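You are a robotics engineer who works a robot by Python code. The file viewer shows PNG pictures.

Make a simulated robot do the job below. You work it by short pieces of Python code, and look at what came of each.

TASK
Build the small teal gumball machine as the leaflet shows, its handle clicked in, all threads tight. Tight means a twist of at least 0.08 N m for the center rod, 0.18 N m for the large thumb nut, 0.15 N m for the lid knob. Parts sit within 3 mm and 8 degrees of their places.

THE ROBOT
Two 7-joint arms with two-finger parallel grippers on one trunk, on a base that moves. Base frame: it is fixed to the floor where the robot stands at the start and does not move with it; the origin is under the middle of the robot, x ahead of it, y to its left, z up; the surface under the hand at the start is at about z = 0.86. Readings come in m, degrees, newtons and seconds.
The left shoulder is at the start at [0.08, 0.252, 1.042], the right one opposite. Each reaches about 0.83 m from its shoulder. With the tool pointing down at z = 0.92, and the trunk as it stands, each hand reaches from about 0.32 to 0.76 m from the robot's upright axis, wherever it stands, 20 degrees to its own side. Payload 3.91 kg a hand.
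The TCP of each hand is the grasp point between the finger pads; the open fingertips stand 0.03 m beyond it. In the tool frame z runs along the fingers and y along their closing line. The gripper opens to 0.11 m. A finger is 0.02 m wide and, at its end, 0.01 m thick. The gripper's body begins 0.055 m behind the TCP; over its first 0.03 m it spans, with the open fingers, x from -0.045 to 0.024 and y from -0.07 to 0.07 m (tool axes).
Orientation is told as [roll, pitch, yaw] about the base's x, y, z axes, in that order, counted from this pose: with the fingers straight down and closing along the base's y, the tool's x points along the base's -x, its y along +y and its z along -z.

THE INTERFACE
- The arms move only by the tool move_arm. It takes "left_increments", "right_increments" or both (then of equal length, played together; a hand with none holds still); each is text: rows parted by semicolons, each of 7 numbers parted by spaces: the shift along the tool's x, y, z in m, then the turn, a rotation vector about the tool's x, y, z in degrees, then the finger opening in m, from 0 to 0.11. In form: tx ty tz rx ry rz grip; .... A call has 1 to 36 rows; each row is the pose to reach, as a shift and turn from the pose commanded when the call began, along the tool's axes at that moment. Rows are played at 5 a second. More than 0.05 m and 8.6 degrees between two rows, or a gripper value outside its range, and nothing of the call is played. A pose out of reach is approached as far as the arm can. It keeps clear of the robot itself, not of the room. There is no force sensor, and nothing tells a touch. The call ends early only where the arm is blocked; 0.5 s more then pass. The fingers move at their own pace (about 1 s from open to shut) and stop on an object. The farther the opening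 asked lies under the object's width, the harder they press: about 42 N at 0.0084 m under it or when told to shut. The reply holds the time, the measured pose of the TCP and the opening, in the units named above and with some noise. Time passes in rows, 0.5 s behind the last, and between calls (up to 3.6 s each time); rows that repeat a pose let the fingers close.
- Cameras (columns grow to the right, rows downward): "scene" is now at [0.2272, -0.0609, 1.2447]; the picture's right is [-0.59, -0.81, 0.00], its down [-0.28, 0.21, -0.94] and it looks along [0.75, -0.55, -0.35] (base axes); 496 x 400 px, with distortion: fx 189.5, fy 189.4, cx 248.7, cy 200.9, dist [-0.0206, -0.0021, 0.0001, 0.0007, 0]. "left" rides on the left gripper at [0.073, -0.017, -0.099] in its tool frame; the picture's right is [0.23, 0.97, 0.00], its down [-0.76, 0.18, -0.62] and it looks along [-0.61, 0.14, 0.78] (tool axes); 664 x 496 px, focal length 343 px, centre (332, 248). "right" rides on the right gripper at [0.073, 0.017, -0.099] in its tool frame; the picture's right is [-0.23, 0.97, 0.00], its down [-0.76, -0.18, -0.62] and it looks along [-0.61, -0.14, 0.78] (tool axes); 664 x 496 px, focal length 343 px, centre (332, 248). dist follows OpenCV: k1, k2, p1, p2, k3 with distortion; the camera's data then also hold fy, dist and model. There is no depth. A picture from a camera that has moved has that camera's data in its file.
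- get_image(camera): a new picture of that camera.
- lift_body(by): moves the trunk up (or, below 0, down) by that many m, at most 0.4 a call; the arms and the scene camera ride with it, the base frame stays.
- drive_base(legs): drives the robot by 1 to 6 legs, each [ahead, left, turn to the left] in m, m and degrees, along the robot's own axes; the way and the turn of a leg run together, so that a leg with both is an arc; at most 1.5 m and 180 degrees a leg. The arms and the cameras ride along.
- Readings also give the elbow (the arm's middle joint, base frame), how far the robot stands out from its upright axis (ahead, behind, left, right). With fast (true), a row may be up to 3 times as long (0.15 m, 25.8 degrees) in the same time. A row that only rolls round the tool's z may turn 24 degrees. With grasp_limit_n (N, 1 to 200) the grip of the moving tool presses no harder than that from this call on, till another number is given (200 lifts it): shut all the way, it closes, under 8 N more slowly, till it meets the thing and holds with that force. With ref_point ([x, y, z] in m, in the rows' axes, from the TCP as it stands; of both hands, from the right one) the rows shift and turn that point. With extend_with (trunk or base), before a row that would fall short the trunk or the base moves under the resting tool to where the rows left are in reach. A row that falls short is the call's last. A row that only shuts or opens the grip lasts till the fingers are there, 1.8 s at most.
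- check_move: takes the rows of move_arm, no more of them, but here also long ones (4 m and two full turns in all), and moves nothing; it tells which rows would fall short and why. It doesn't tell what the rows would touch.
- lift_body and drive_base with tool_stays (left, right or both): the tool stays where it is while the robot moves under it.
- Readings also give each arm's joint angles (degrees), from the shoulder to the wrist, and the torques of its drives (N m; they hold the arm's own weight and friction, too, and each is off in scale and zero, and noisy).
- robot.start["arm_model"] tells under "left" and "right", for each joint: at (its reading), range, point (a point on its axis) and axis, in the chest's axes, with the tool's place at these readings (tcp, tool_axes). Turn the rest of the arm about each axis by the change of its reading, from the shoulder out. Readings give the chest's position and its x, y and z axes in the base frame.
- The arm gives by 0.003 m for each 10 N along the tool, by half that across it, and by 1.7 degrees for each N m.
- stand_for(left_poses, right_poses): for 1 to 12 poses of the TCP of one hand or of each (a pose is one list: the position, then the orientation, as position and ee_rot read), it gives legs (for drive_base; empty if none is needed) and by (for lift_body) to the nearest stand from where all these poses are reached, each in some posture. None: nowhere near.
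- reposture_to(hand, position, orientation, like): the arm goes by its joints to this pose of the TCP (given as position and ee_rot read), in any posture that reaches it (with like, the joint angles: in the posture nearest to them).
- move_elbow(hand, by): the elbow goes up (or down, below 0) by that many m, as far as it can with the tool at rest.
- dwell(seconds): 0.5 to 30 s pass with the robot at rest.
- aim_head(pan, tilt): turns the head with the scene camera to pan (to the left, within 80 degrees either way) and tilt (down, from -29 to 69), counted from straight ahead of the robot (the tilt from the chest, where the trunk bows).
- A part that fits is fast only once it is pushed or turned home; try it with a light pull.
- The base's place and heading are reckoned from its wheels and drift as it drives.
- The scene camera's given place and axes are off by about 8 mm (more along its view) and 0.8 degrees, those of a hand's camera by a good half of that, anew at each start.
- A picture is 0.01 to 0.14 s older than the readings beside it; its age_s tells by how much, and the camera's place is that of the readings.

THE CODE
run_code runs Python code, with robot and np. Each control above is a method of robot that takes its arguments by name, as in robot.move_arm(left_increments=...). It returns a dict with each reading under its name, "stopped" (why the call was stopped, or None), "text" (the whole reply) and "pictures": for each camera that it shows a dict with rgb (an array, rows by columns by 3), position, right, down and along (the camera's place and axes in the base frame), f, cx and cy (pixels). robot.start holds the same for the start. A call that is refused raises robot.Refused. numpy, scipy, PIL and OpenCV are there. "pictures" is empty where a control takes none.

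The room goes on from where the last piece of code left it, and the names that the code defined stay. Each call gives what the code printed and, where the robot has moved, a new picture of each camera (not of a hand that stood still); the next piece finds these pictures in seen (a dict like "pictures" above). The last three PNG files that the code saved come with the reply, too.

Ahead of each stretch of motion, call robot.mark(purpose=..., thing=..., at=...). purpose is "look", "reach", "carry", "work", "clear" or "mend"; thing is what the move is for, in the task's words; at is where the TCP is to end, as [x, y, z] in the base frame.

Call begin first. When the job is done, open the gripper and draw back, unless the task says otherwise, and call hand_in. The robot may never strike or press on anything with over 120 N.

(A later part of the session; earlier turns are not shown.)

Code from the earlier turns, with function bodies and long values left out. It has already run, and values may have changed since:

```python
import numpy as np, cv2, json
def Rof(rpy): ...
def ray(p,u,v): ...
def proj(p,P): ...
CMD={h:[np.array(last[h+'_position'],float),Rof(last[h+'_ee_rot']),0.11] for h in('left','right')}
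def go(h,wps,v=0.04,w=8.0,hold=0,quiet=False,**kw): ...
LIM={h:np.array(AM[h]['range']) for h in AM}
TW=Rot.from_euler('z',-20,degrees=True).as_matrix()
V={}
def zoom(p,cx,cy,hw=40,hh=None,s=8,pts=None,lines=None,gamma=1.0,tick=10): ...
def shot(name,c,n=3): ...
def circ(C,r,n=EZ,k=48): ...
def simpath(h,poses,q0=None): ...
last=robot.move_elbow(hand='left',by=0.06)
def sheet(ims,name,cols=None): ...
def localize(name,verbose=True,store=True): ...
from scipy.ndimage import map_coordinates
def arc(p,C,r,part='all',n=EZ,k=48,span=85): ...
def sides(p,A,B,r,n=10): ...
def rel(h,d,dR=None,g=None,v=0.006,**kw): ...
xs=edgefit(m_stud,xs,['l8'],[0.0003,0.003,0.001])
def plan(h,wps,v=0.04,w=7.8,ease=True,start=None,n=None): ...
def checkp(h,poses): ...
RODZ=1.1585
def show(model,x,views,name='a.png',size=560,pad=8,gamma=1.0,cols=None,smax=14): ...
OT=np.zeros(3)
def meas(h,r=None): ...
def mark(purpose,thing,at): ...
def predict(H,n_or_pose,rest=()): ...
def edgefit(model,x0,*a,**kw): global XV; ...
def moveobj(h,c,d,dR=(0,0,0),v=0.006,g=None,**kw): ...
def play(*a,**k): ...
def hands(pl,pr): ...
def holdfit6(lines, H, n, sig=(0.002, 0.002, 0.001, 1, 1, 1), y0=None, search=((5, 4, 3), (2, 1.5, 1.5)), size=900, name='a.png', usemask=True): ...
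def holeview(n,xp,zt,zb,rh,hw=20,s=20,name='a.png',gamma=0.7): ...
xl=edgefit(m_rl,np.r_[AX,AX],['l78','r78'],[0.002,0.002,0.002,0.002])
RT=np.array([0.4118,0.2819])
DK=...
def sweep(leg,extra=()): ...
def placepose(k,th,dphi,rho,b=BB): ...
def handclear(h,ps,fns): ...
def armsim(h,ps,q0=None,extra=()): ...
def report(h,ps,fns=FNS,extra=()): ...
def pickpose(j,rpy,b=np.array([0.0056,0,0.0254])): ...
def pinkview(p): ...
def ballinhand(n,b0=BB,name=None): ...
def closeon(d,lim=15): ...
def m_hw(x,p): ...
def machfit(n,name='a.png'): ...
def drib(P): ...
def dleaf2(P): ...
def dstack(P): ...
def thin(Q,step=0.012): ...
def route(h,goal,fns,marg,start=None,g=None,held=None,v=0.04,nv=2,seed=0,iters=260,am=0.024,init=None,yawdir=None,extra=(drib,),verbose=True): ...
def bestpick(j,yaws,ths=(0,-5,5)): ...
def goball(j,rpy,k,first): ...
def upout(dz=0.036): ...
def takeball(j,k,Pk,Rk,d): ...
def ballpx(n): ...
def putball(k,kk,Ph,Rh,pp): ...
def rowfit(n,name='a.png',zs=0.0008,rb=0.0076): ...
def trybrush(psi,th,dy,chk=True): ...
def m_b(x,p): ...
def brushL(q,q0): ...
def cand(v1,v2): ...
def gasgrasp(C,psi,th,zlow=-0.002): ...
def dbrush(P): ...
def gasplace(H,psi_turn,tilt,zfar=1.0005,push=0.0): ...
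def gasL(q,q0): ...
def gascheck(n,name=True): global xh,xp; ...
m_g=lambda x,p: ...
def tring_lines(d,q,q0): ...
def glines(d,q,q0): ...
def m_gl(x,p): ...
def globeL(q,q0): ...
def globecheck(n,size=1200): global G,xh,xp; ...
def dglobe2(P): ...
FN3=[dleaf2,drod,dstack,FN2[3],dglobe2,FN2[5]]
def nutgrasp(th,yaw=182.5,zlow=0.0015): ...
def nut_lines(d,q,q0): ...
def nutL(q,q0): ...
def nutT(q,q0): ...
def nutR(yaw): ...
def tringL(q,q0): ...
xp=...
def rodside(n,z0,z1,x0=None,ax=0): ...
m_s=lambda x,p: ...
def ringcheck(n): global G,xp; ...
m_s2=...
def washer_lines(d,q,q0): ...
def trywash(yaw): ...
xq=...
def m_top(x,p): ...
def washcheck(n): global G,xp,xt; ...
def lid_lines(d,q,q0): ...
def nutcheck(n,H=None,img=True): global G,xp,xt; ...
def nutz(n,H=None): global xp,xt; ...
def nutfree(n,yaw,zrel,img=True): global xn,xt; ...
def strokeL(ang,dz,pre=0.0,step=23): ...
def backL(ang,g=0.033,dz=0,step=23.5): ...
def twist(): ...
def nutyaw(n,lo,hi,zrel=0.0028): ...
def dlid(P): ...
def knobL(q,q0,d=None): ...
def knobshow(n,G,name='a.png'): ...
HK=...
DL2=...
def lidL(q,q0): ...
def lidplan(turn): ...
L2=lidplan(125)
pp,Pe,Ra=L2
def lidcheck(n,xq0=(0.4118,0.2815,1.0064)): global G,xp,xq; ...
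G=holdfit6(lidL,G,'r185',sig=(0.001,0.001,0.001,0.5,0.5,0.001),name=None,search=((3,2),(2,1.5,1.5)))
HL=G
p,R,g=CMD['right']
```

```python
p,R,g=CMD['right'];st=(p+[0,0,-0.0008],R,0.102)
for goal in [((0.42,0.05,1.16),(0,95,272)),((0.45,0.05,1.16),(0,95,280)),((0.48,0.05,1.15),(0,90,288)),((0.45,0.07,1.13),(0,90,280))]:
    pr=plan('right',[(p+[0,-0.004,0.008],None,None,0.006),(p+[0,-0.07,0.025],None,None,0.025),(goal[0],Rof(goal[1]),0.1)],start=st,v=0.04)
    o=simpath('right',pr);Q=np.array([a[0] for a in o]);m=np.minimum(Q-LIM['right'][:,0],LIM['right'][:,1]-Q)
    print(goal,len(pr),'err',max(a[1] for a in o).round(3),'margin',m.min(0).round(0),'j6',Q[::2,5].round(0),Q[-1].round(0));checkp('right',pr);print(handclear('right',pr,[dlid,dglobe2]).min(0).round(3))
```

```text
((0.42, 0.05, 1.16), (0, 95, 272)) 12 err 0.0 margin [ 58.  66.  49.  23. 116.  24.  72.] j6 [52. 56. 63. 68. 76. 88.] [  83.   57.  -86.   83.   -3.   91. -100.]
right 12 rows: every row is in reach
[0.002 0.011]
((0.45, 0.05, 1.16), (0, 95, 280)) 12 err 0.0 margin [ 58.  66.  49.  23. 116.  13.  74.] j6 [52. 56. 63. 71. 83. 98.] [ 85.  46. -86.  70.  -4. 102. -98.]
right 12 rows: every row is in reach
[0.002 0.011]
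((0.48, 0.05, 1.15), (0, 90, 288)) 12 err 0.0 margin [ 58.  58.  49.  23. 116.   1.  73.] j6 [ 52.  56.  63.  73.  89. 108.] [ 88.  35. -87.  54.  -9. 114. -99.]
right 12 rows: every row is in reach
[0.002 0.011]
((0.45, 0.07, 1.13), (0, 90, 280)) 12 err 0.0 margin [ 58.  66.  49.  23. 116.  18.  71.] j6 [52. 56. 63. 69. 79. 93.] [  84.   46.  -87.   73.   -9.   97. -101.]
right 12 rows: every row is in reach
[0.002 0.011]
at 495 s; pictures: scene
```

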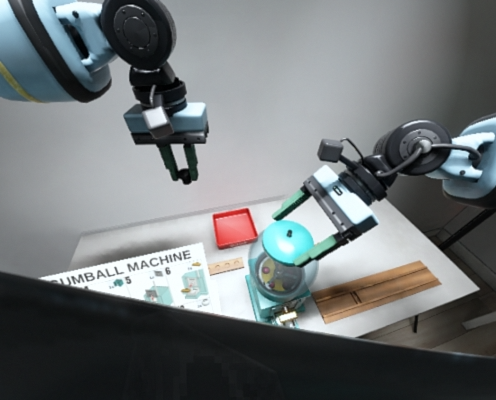

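```python
pr=plan('right',[(p+[0,-0.004,0.008],None,None,0.006),(p+[0,-0.07,0.022],None,None,0.025),((0.425,0.06,1.115),Rof((0,96,272)),0.1)],start=st,v=0.04)
r_=checkp('right',pr);print(handclear('right',pr,[dlid,dglobe2]).round(3).T)
if 'every row' in r_['text']:
    play(right=[(p+[0,0,-0.0008],R,g)],quiet=True);print(last['right_joint torques'])
    mark('clear','teal lid',pr[-1][0]);play(right=[st],quiet=True);play(right=pr[:3],quiet=True);shot('r188','right',2);play(right=pr[3:]);shot('r189','right',5)
    p_=V['r189'];u,v=proj(p_,[*RT,1.135])[0];sheet([zoom(p_,u,v+10,80,50,8)],'a.png');print(u,v)
```

```text
right 12 rows: every row is in reach
[[0.002 0.002 0.004 0.015 0.031 0.044 0.06  0.079 0.098 0.119 0.14  0.151]
 [0.011 0.014 0.021 0.035 0.051 0.06  0.073 0.089 0.107 0.105 0.122 0.13 ]]
[19.5, -0.43, 6.32, 1.08, 0.18, -0.41, 0.0]
right W pos [0.422  0.0595 1.1182] rot [178.4  83.7  90.1] grip 0.1006 | err mm [-3.  -0.5  3.2] deg [ 0.3  -0.17 -0.32]
   q [79.0, 54.9, -86.4, 82.0, -3.5, 90.3, -104.8] tau [22.81, 3.76, 7.01, 4.0, 0.73, 0.2, 0.01] elbow [ 0.128 -0.118  1.178]
t 499.4 stopped None {"right joints allow a turn about the tool's z of": [300.0, -110.0]} chest [0.142 0.438 1.255] base [0.2846, 0.3554, -45.2]
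322.07473951155725 91.41641578432436
at 499 s; pictures: scene, right, a.png
```

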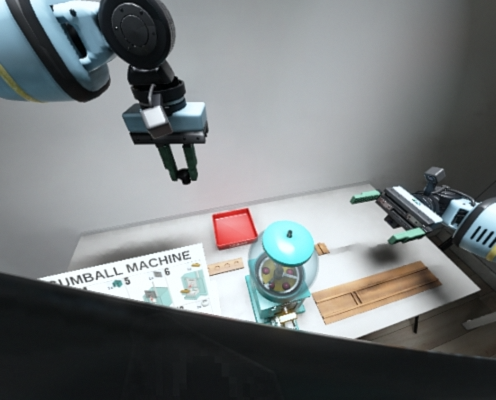

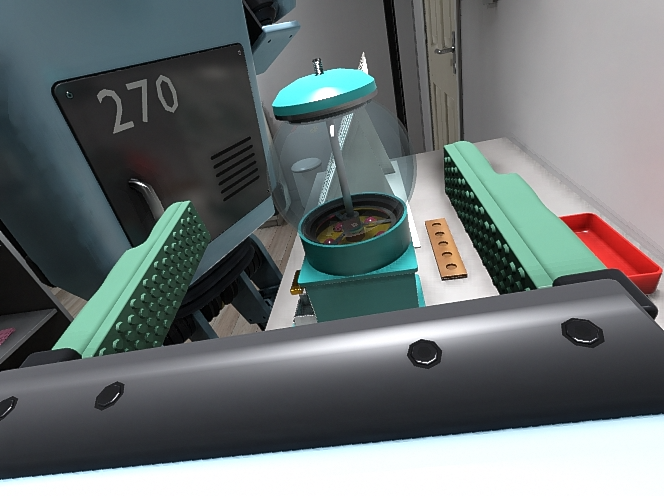

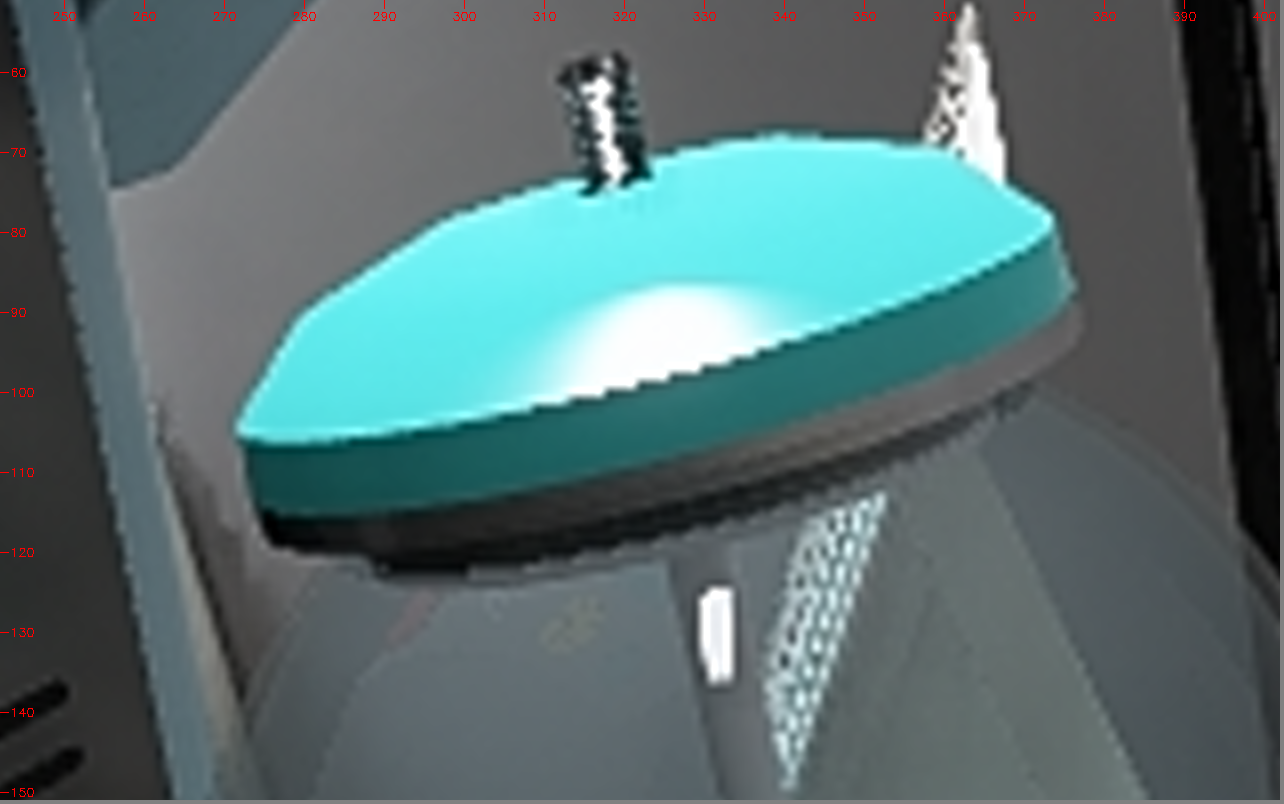

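```python
Rv=Rof((0,0,400));Pa=np.array([*RT,RODZ+0.010])-Rv@HK[0]+[-0.0022,0.0006,0.0005]
pl=plan('left',[(Pa+[0.05,0.05,0.014],Rof((0,0,382)),None),(Pa+[0.006,0.006,0.007],Rv,None,0.025),(Pa,Rv,None,0.008)],v=0.035)
hc,ac,ok=report('left',[(a,b,0.027) for a,b,c in pl],FN3,(drib,dglobe2));hands(pl,[tuple(CMD['right'])])
def m_lid(x,p):
    P={'position':p['position']};c=lambda z:x[:3]+[0,0,z]
    return [arc(P,c(DL2[1]),DL2[0],'far',span=100,k=90),arc(P,c(0),DL2[0],'near',span=50,k=90)]
def m_ks(x,p):
    c=lambda z:x[:3]+[0,0,z];return sides(p,c(0.001),c(0.009),DK[3],6)+[arc(p,c(0),DK[3],'near',span=60,k=24)]
def knobcheck(n,side=True):
    global xp,xl,xs
    shot('l'+n,'left',5);xp=predict(HK,'l'+n);xl=np.array([0.4122,0.282,1.1275])
    for s in((6,4,3),(2,1.5,1.5)):xl=edgefit(lambda x,p:m_lid(x,p)[:1],xl,['l'+n],[0.002,0.002,0.0008],search=s,verbose=False)
    print('left: knob',xp,'lid',xl,'off mm',((xp[:2]-xl[:2])*1e3).round(1),'knob over lid base',round((xp[2]-xl[2])*1e3,1),'j7 torque',last['left_joint torques'][6],'grip',last['left_grip_width'])
    shot('r'+n,'right',4);p=V['r'+n];pl_=V['l'+n];u,v=proj(pl_,xp[:3])[0]
    L=[proj(pl_,l) for l in [circ(xl+[0,0,0.031],0.0031),circ(xl+[0,0,DL2[2]],0.0047)]+sides(pl_,xl+[0,0,0.022],xl+[0,0,0.03],0.0036,3)]
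    sheet(show(m_lid,xl,['l'+n],size=520,name=None)+[zoom(pl_,u,v,30,40,8,gamma=0.5,lines=L),zoom(p,317,55,34,36,9,gamma=0.6)],'a.png',3)
if ok and hc[[0,2,3,4]].min()>0.02:
    mark('carry','black knob',Pa-[0,0,0.014]);play(left=pl);knobcheck('190')
```

```text
left hand min [0.079 0.019 0.168 0.303 0.054 0.23 ] at [3 9 9 0 9 9] | arm 0.118 at 0 err 0.0 margin [35. 32. 49. 30. 40. 21. 15.] q [135.   9. -98. 107. 123. -79. 157.]
left 10 rows: every row is in reach
hand to hand 0.189 9
left W pos [0.4118 0.2819 1.2084] rot [-0.1  0.1 39.9] grip 0.026 | err mm [ 2.7 -0.2 -0.3] deg [-0.14  0.01 -0.11]
   q [135.3, 9.6, -98.1, 107.2, 123.5, -79.1, 156.8] tau [13.37, 4.09, 7.11, -3.36, -0.03, 0.05, -0.03] elbow [0.525 0.562 1.438]
t 501.8 stopped None {"left joints allow a turn about the tool's z of": [340.0, -30.0]} chest [0.144 0.436 1.254] base [0.2846, 0.3554, -45.2]
left: knob [  0.4123   0.2822   1.1687  -0.0026  -0.0117 129.8879] lid [0.4117 0.2816 1.1272] off mm [0.6 0.6] knob over lid base 41.5 j7 torque -0.03 grip 0.026
at 502 s; pictures: scene, left, a.png
```

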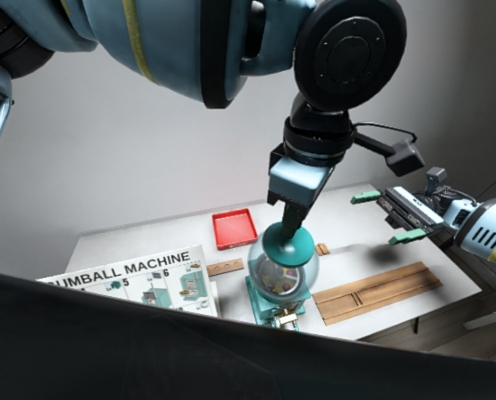

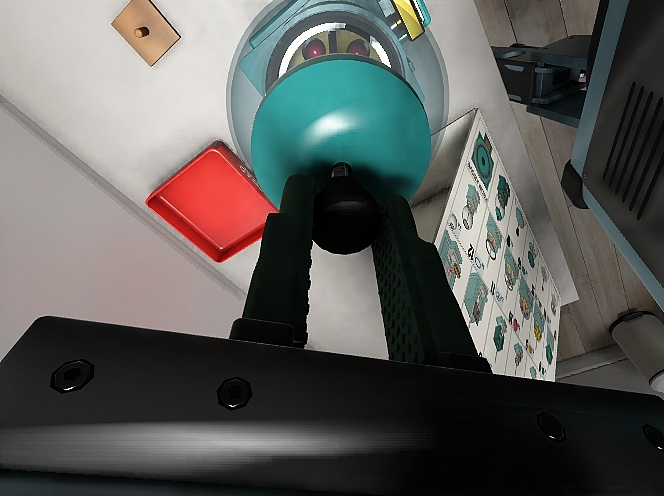

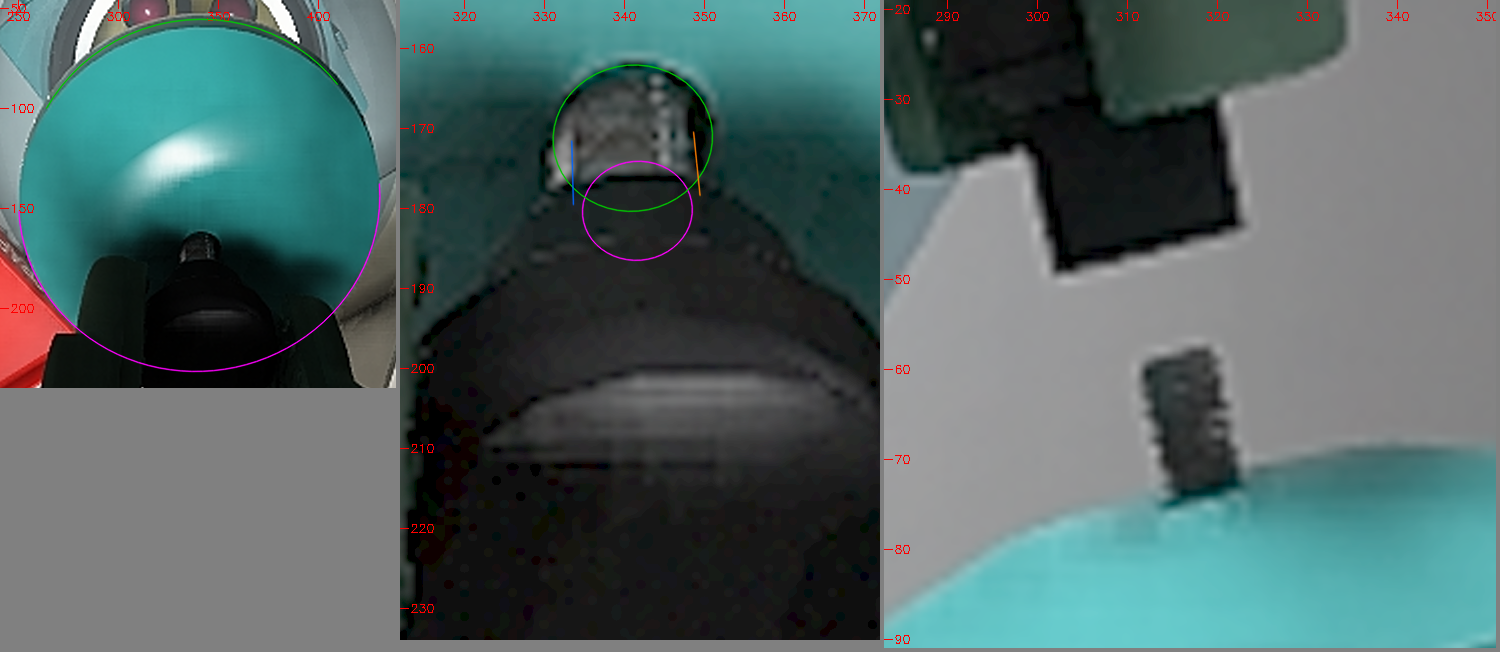

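```python
rel('left',[-0.0002,-0.0004,-0.0088],v=0.004);knobcheck('191')
```

```text
left W pos [0.4126 0.2807 1.2004] rot [-0.1  0.1 39.9] grip 0.026 | err mm [ 3.7 -1.   0.5] deg [-0.14  0.01 -0.11]
   q [134.7, 9.2, -98.6, 107.5, 122.6, -78.3, 157.2] tau [13.82, 3.36, 7.01, -3.0, -0.02, 0.03, 0.03] elbow [0.524 0.559 1.437]
t 502.7 stopped None {"left joints allow a turn about the tool's z of": [340.0, -30.0]} chest [0.144 0.436 1.254] base [0.2846, 0.3554, -45.2]
left: knob [  0.4131   0.281    1.1607  -0.0026  -0.0117 129.8879] lid [0.4128 0.2819 1.1273] off mm [ 0.3 -1. ] knob over lid base 33.4 j7 torque 0.03 grip 0.026
at 503 s; pictures: scene, left, a.png
```

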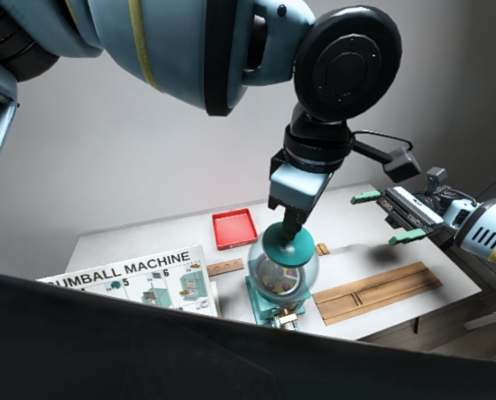

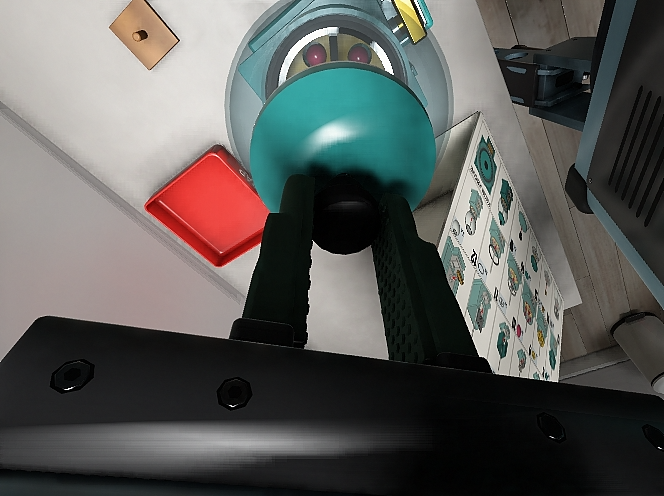

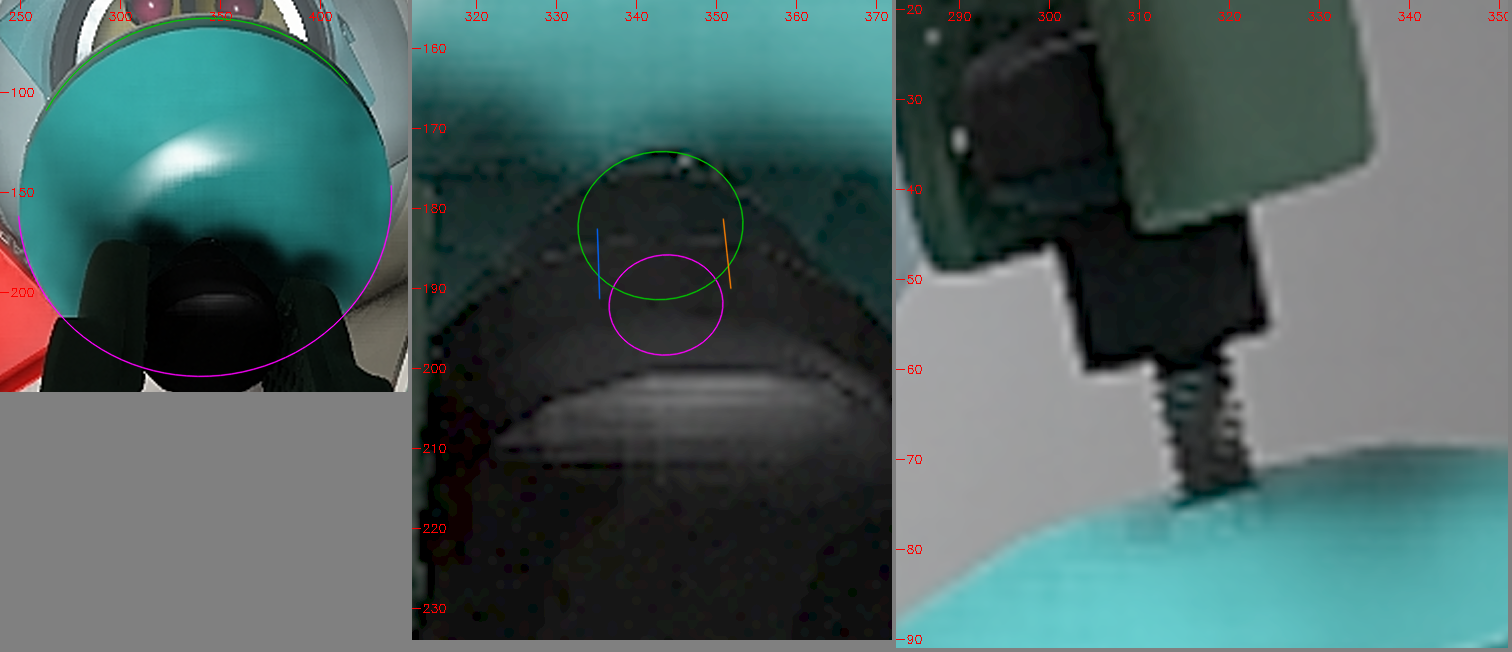

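```python
def gap(n):
    """height of the knob's lower edge in the side view, mm over the lid's top"""
    shot('r'+n,'right',4);p=V['r'+n];E=p['rgb'].astype(float).mean(2);zs=np.arange(1.146,1.166,0.0001);o=[]
    for du in(-0.0068,0.0062):
        pr_=np.array([map_coordinates(E,proj(p,np.c_[RX+du+np.linspace(-0.0007,0.0007,5),np.full(5,RT[1]-0.0055),np.full(5,z)])[:,::-1].T,order=3).mean() for z in zs]);o.append(zs[np.gradient(pr_).argmin()])
    return round((np.mean(o)-ZL)*1e3,2),round((o[0]-o[1])*1e3,1)
p=V['r191'];d_=ray(p,317.9,73.3);t_=(RT[1]-p['position'][1])/d_[1];Xl=p['position']+t_*d_;print(Xl);RX,ZL=Xl[0],Xl[2]
print(gap('191b'))
p,R,g=CMD['left'];g0=gap('191b')[0];c0=p[2]
go('left',[(p+[0.0003,0.0007,-0.0005],None,None,0.001),(p+[0.0003,0.0007,-0.005],None,None,0.0016)],quiet=True)
for i in range(3):
    g1=gap('192')[0];lag=g1-(g0+(CMD['left'][0][2]-c0)*1e3);print('gap',g1,'lag',round(lag,1),last['left_joint torques'])
    if lag>1.2 or g1<2.5:break
    rel('left',[0,0,-0.003],v=0.0015,quiet=True)
knobcheck('192')
```

```text
[0.412  0.2819 1.1496]
(np.float64(11.62), np.float64(0.1))
gap 6.32 lag -0.3 [13.78, 3.11, 7.0, -3.25, -0.08, 0.08, 0.06]
gap 4.32 lag 0.7 [12.56, 3.37, 6.36, -3.06, 0.35, 0.05, -0.06]
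gap 4.32 lag 3.7 [10.46, 2.06, 3.92, -1.96, 0.17, 0.15, -0.01]
left: knob [  0.4137   0.2821   1.153   -0.0793  -0.0758 129.8881] lid [0.4131 0.2823 1.1268] off mm [ 0.7 -0.2] knob over lid base 26.2 j7 torque -0.01 grip 0.026
at 505 s; pictures: scene, left, a.png
```

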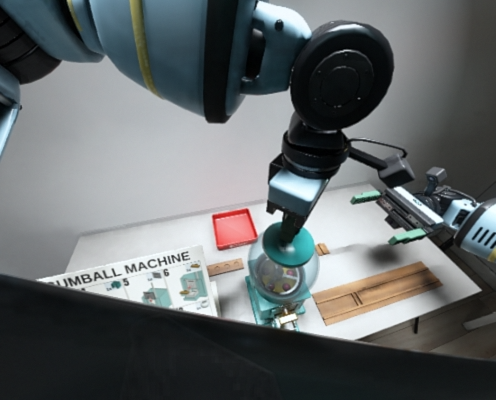

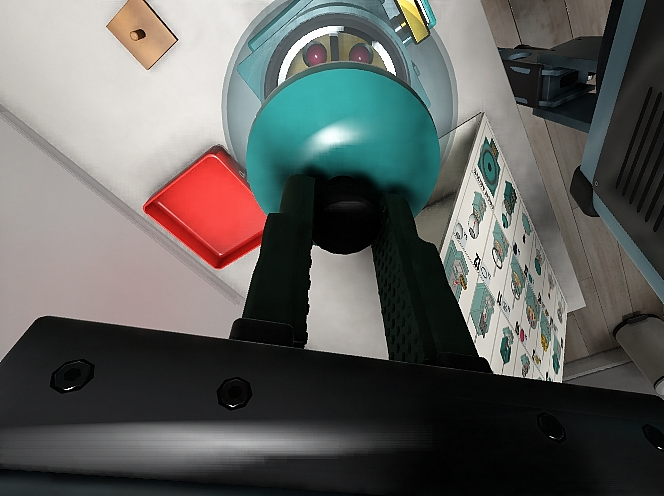

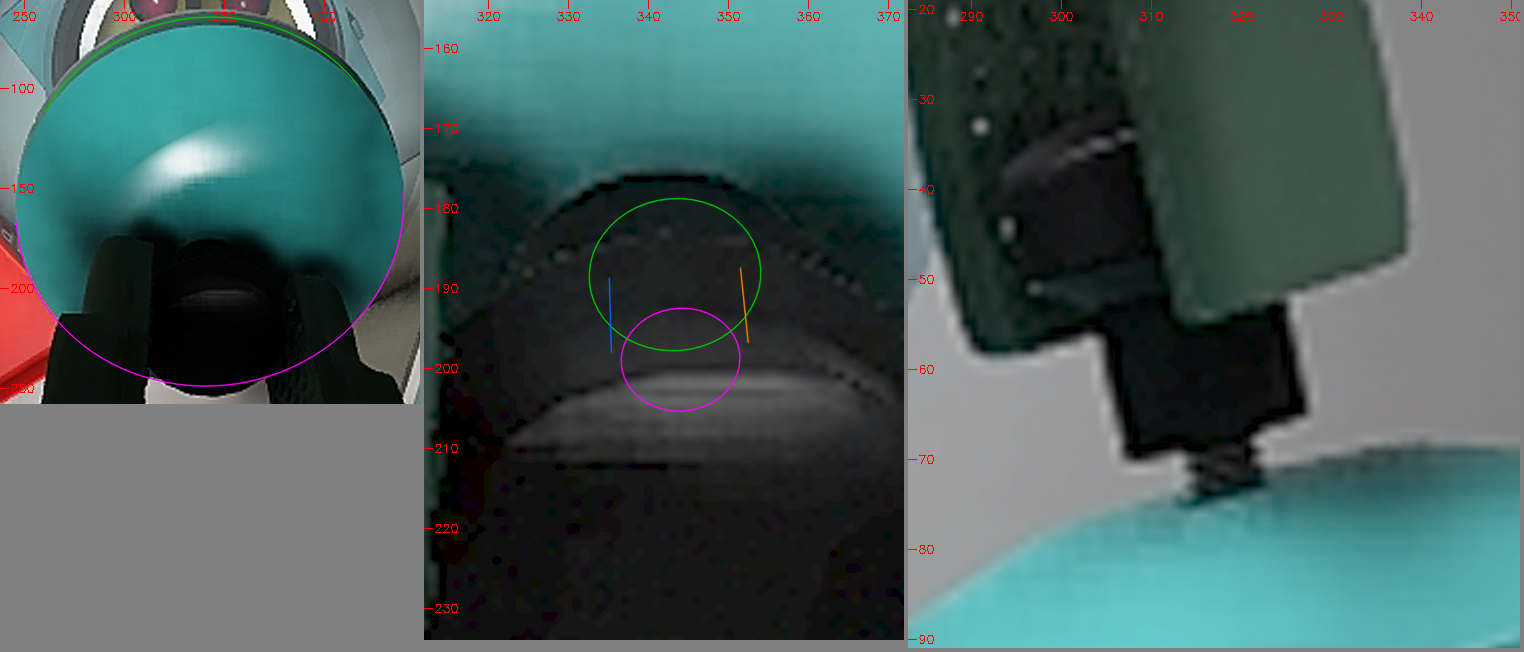

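```python
import inspect
mark('work','black knob',CMD['left'][0]+[0,0,0.0015])
strokeL(300,-0.00104,pre=0.0025)
print(meas('left')[0],CMD['left'][0])
print('gap',gap('193'))
zoom(V['r193'],317,55,60,50,7,gamma=0.6,name='a.png') if 'name' in zoom.__code__.co_varnames else sheet([zoom(V['r193'],317,55,60,50,7,gamma=0.6)],'a.png',1)
```

```text
stopped None grip 0.026 j7 -132.8 tau [13.65, 0.66, 6.79, 0.12, 0.53, 0.35, -0.08]
[0.4129 0.2818 1.1916] [0.4092 0.2824 1.1903]
gap (np.float64(2.47), np.float64(0.0))
at 508 s; pictures: scene, left, a.png
```

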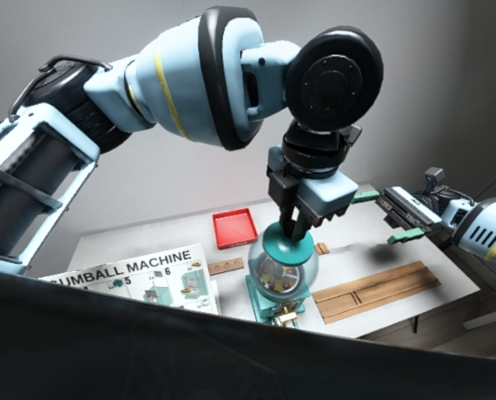

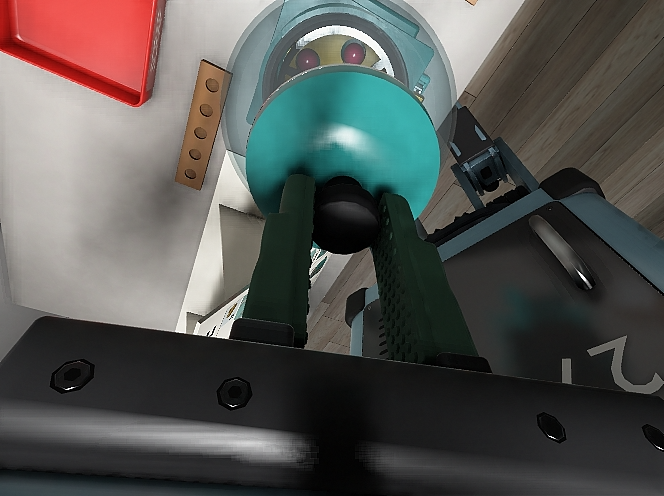

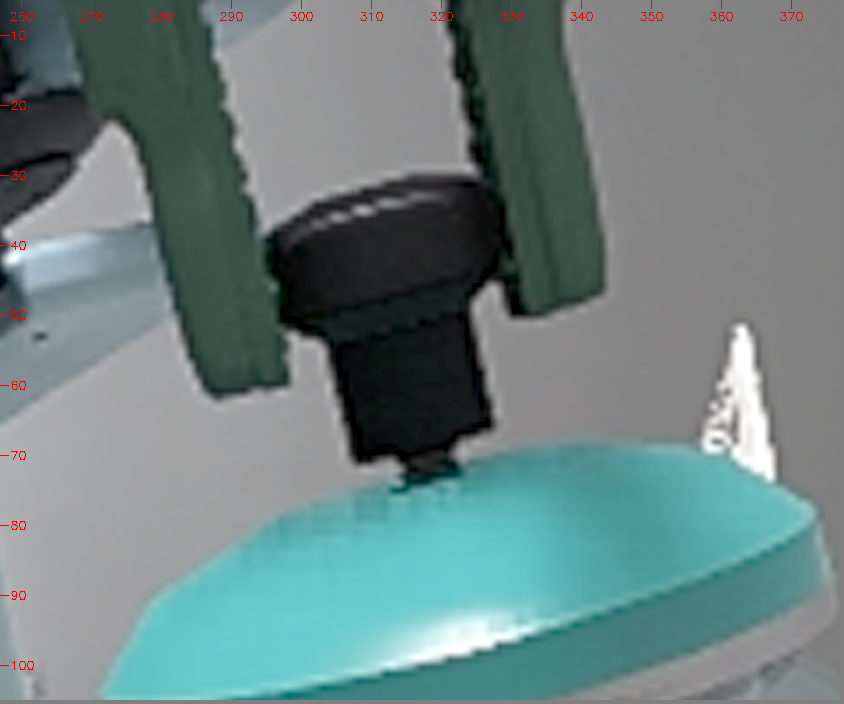

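```python
print('before',TW.T@np.array([0.4801,0.1195,1.1927])+OT,'now',meas('left')[0],'cmd',CMD['left'][0])
print('HK',HK)
print(last['left_joint angles'],last['left_ee_rot'],last['left_joint torques'],last['chest position'])
print('RT',RT,'RX',RX,'ZL',ZL)
knobcheck('194')
```

```text
before [0.4132 0.2819 1.1927] now [0.4129 0.2818 1.1916] cmd [0.4092 0.2824 1.1903]
HK (array([-0.0006, -0.    ,  0.0397]), array([[ 0.    ,  1.    ,  0.0019],
       [ 1.    ,  0.    , -0.0016],
       [-0.0016,  0.0019, -1.    ]]))
[111.8, 8.9, -79.0, 108.2, 105.7, -98.2, -132.8] [-0.2, 0.3, 80.2] [13.65, 0.66, 6.79, 0.12, 0.53, 0.35, -0.08] [0.2803, 0.3605, 1.2558]
RT [0.4118 0.2819] RX 0.41195455778308704 ZL 1.149632087274799
left: knob [   0.413     0.2823    1.1519   -0.1696   -0.1427 -169.5117] lid [0.4124 0.2823 1.1268] off mm [ 0.6 -0.1] knob over lid base 25.1 j7 torque -0.08 grip 0.026
at 508 s; pictures: a.png
```

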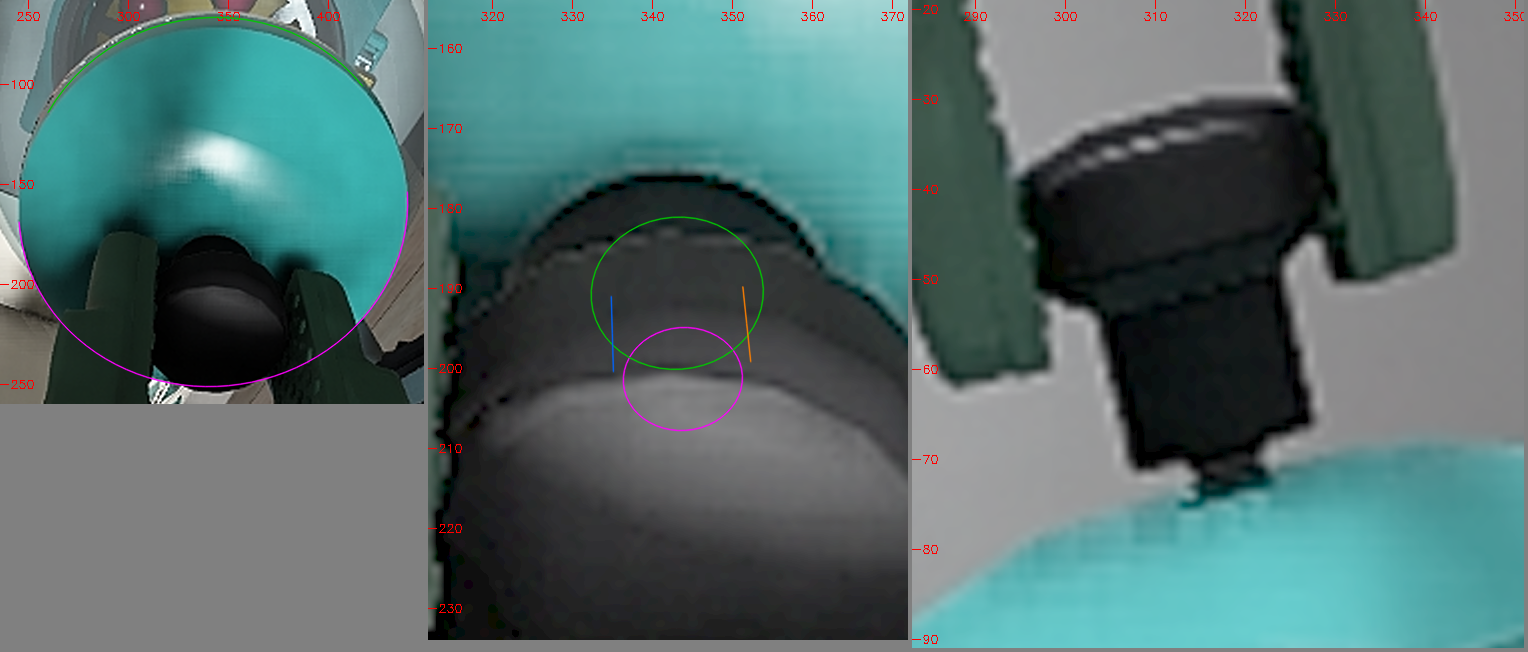

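```python
backL(300,g=0.039,dz=0.0006)
print(last['stopped'],meas('left')[0],CMD['left'][0],last['left_joint angles'],last['left_grip_width'],last['left_joint torques'])
print('gap',gap('195'))
shot('l195','left',3)
sheet([zoom(V['r195'],317,55,50,45,6,gamma=0.6),zoom(V['l195'],345,215,90,90,3,gamma=0.6)],'a.png',2)
```

```text
None [0.4119 0.2807 1.1909] [0.4092 0.2824 1.1909] [152.9, 2.8, -117.4, 108.3, 141.1, -61.3, 143.1] 0.0389 [11.65, 5.42, 4.64, -4.41, -0.06, 0.08, -0.02]
gap (np.float64(3.12), np.float64(0.1))
at 512 s; pictures: scene, left, a.png
```

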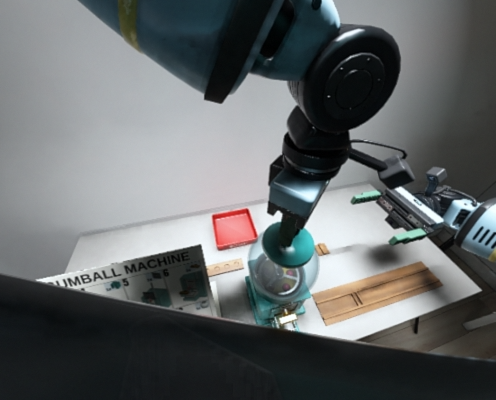

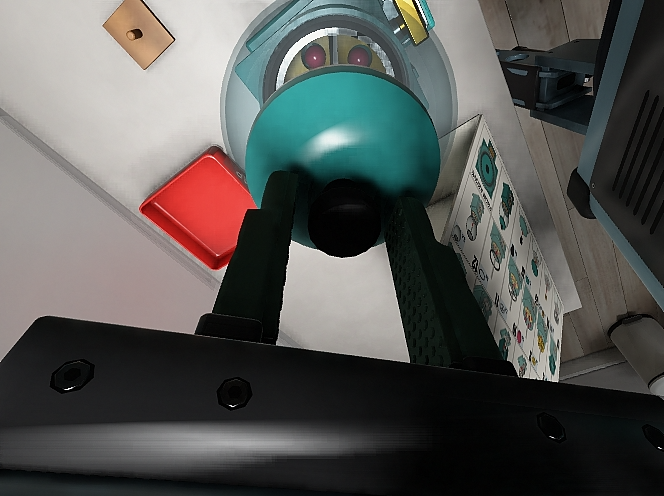

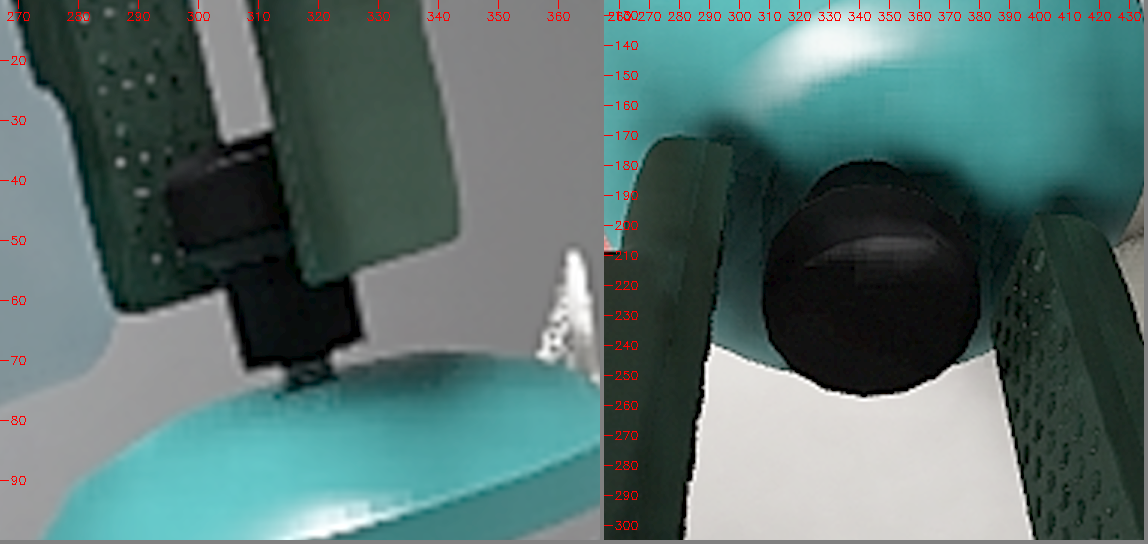

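```python
p,R,g=CMD['left']
p=p+np.array([0.0006,0.0010,-0.0004])
play(left=[(p,R,0.0)],quiet=True,grasp_limit_n=25)
print('closed',meas('left')[0],last['left_grip_width'],last['left_joint torques'])
strokeL(300,-0.00104)
print(meas('left')[0],CMD['left'][0],last['left_joint angles'])
print('gap',gap('196'))
sheet([zoom(V['r196'],317,55,50,45,6,gamma=0.6)],'a.png',1)
```

```text
closed [0.4117 0.2813 1.1902] 0.0265 [11.68, 5.16, 4.81, -4.34, 0.15, -0.03, 0.04]
stopped None grip 0.0263 j7 -132.5 tau [14.03, 1.8, 7.27, -0.37, 0.47, -0.36, -0.07]
[0.4121 0.2817 1.1895] [0.4098 0.2834 1.1895] [110.9, 9.1, -78.1, 109.0, 104.9, -98.7, -132.5]
gap (np.float64(1.17), np.float64(0.0))
at 516 s; pictures: scene, left, a.png
```

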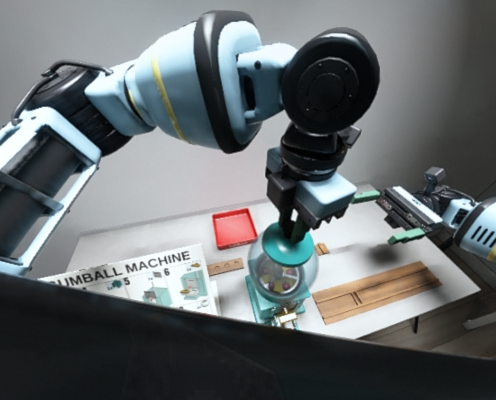

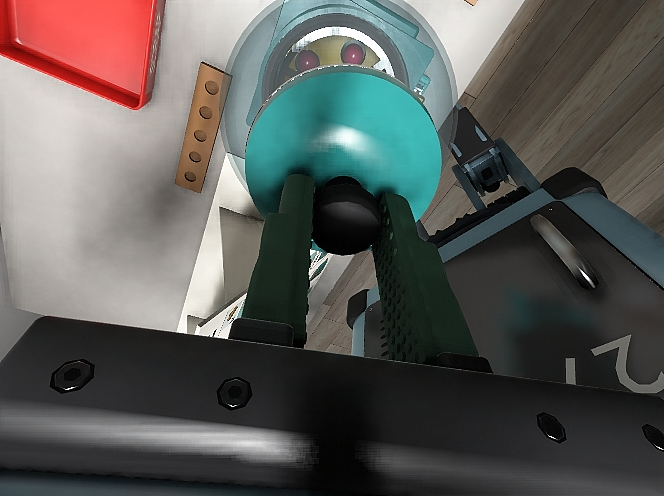

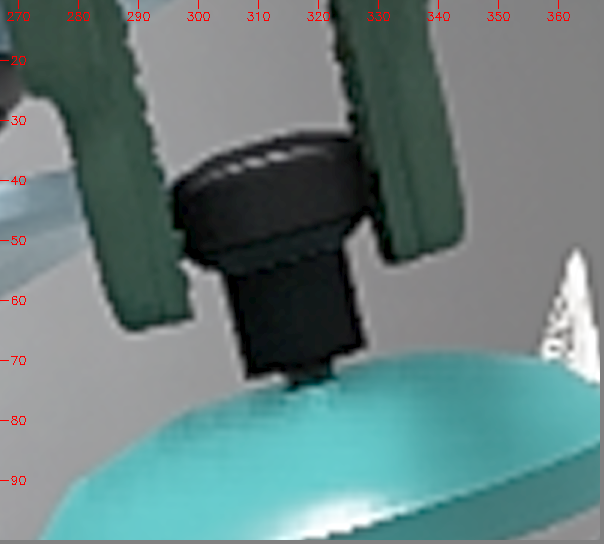

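```python
backL(300,g=0.036,dz=0.0003)
print(last['stopped'],meas('left')[0],last['left_joint angles'],last['left_grip_width'])
print('gap open',gap('197'))
p,R,g=CMD['left']
play(left=[(p+[0,0,-0.0003],R,0.0)],quiet=True,grasp_limit_n=18)
print('closed',meas('left')[0],last['left_grip_width'],last['left_joint torques'])
strokeL(300,-0.00104)
print(meas('left')[0],CMD['left'][0],last['left_joint angles'])
print('gap',gap('198'))
sheet([zoom(V['r197'],317,55,50,45,6,gamma=0.6),zoom(V['r198'],317,55,50,45,6,gamma=0.6)],'a.png',2)
```

```text
None [0.4118 0.2822 1.1886] [149.4, 3.8, -116.0, 108.5, 137.8, -62.2, 145.3] 0.0363
gap open (np.float64(1.22), np.float64(-0.1))
closed [0.4122 0.2833 1.1898] 0.0264 [11.92, 4.82, 4.81, -4.5, 0.11, -0.15, 0.0]
stopped None grip 0.0264 j7 -133.0 tau [15.06, 1.67, 8.29, -0.27, 0.52, -0.39, -0.05]
[0.4131 0.2824 1.1887] [0.4098 0.2834 1.1884] [110.5, 9.0, -77.9, 108.8, 104.7, -99.0, -133.0]
gap (np.float64(0.07), np.float64(0.0))
at 524 s; pictures: scene, a.png
```

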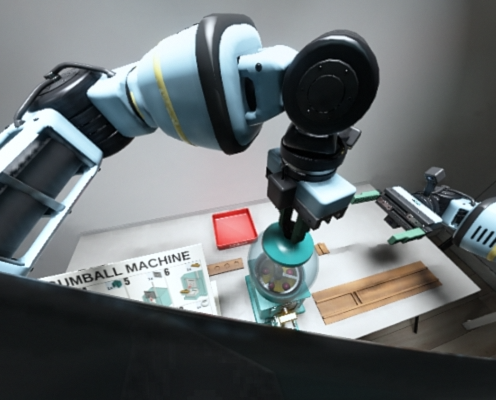

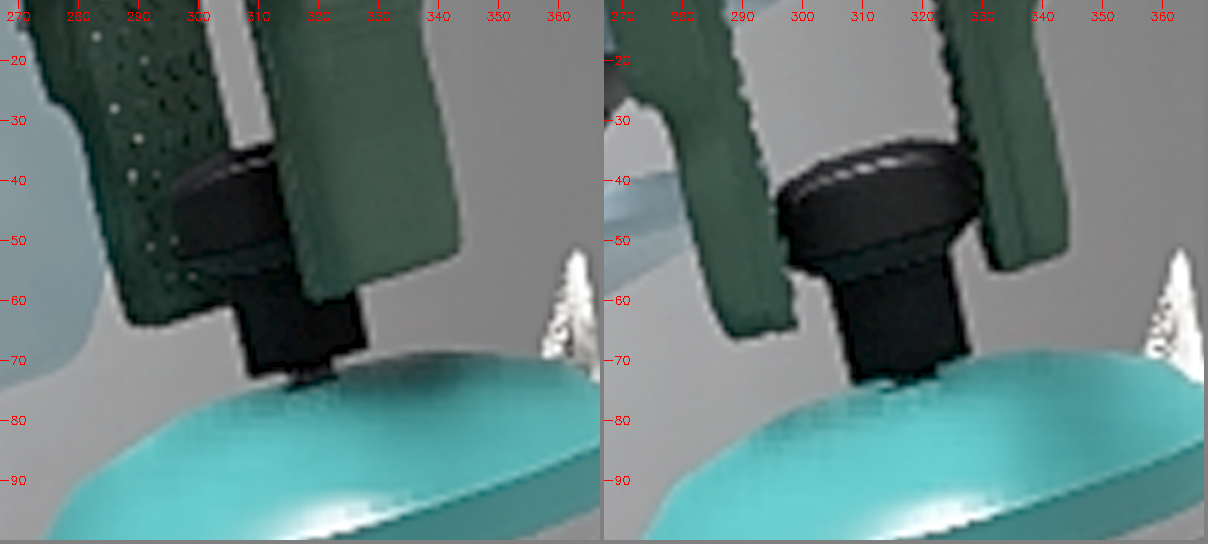

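```python
def gap2(n):
    p=V['r'+n];I=p['rgb'].astype(float);E=I.mean(2);zs=np.arange(1.143,1.166,0.00005);o=[]
    for du in(-0.0068,0.0062):
        pr_=np.array([map_coordinates(E,proj(p,np.c_[RX+du+np.linspace(-0.0007,0.0007,5),np.full(5,RT[1]-0.0055),np.full(5,z)])[:,::-1].T,order=3).mean() for z in zs]);o.append(zs[np.gradient(pr_).argmin()])
    # lid skyline further out + knob top
    T=I[...,1]-I[...,0];zs2=np.arange(1.135,1.156,0.00005);l=[]
    for du in(-0.026,-0.02,0.02,0.026):
        pr_=np.array([map_coordinates(T,proj(p,np.c_[RX+du+np.linspace(-0.002,0.002,9),np.full(9,RT[1]),np.full(9,z)])[:,::-1].T,order=3).mean() for z in zs2]);l.append(zs2[np.gradient(pr_).argmin()])
    zs3=np.arange(1.170,1.185,0.00005)
    pr_=np.array([map_coordinates(E,proj(p,np.c_[RX+np.linspace(-0.003,0.003,9),np.full(9,RT[1]),np.full(9,z)])[:,::-1].T,order=3).mean() for z in zs3]);top=zs3[np.gradient(pr_).argmax()]
    return round((np.mean(o)-np.mean(l))*1e3,2),round((top-np.mean(l))*1e3,2),round(np.mean(l),5)
for n in ['190','191','192','193','194','195','196','197','198']:
    if 'r'+n in V: print(n,gap2(n))
sheet([zoom(V['r'+n],317,70,22,12,14,gamma=0.6) for n in('193','196','198')],'a.png',3)
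```

```text
190 (np.float64(1.56), np.float64(31.59), np.float64(1.14801))
191 (np.float64(13.36), np.float64(23.11), np.float64(1.14789))
192 (np.float64(5.94), np.float64(30.39), np.float64(1.14801))
193 (np.float64(4.77), np.float64(31.67), np.float64(1.14733))
194 (np.float64(4.8), np.float64(31.7), np.float64(1.1473))
195 (np.float64(6.16), np.float64(33.19), np.float64(1.14661))
196 (np.float64(3.79), np.float64(30.71), np.float64(1.14699))
197 (np.float64(5.2), np.float64(32.05), np.float64(1.14565))
198 (np.float64(2.84), np.float64(29.74), np.float64(1.14681))
at 524 s; pictures: a.png
```

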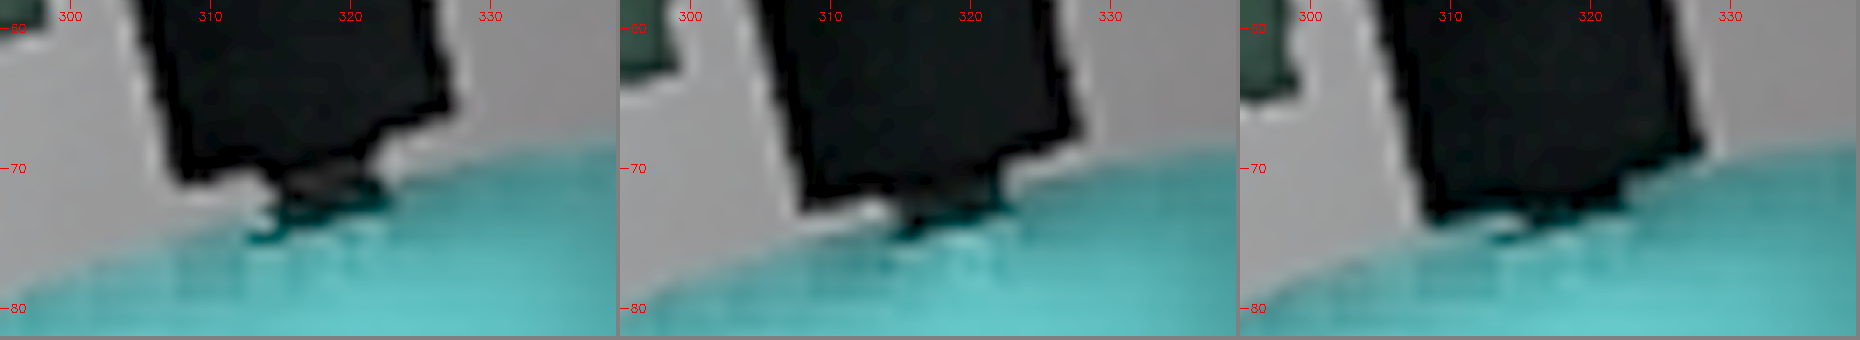

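```python
backL(300,g=0.036,dz=0.0003)
print(last['stopped'],meas('left')[0],last['left_joint angles'],last['left_grip_width'])
p,R,g=CMD['left']
play(left=[(p+[0,0,-0.0003],R,0.0)],quiet=True,grasp_limit_n=18)
print('closed',meas('left')[0],last['left_grip_width'],last['left_joint torques'])
done=0
for a in (138,69,46,46):
    strokeL(a,-0.00104*a/300);done+=a
    if last['stopped'] or last['left_joint torques'][6]<-0.14: break
print('turned',done,meas('left')[0],CMD['left'][0],last['left_joint angles'])
print('gap',gap('199'),gap2('199'))
sheet([zoom(V['r199'],317,55,50,45,6,gamma=0.6),zoom(V['r199'],317,70,22,12,14,gamma=0.6)],'a.png',2)
```

```text
None [0.4115 0.2822 1.1898] [149.7, 4.0, -115.7, 108.5, 137.8, -62.6, 145.4] 0.0353
closed [0.4119 0.2817 1.1887] 0.0266 [12.02, 5.95, 4.44, -3.7, 0.03, -0.4, -0.03]
stopped None grip 0.0266 j7 23.3 tau [14.4, 2.92, 7.37, -3.16, -0.11, 0.02, 0.01]
stopped None grip 0.0266 j7 -42.5 tau [14.32, 1.47, 8.15, -1.65, 0.44, 0.06, -0.04]
stopped None grip 0.0266 j7 -87.0 tau [14.86, 2.29, 7.96, -1.35, 0.24, -0.53, -0.05]
stopped None grip 0.0266 j7 -131.4 tau [14.91, 1.85, 8.26, -0.32, 0.49, -0.41, -0.05]
turned 299 [0.4131 0.2825 1.1878] [0.4098 0.2834 1.1874] [110.1, 9.0, -77.5, 109.0, 104.4, -99.3, -131.4]
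gap (np.float64(5.42), np.float64(13.7)) (np.float64(8.28), np.float64(28.55), np.float64(1.14675))
at 532 s; pictures: scene, a.png
```

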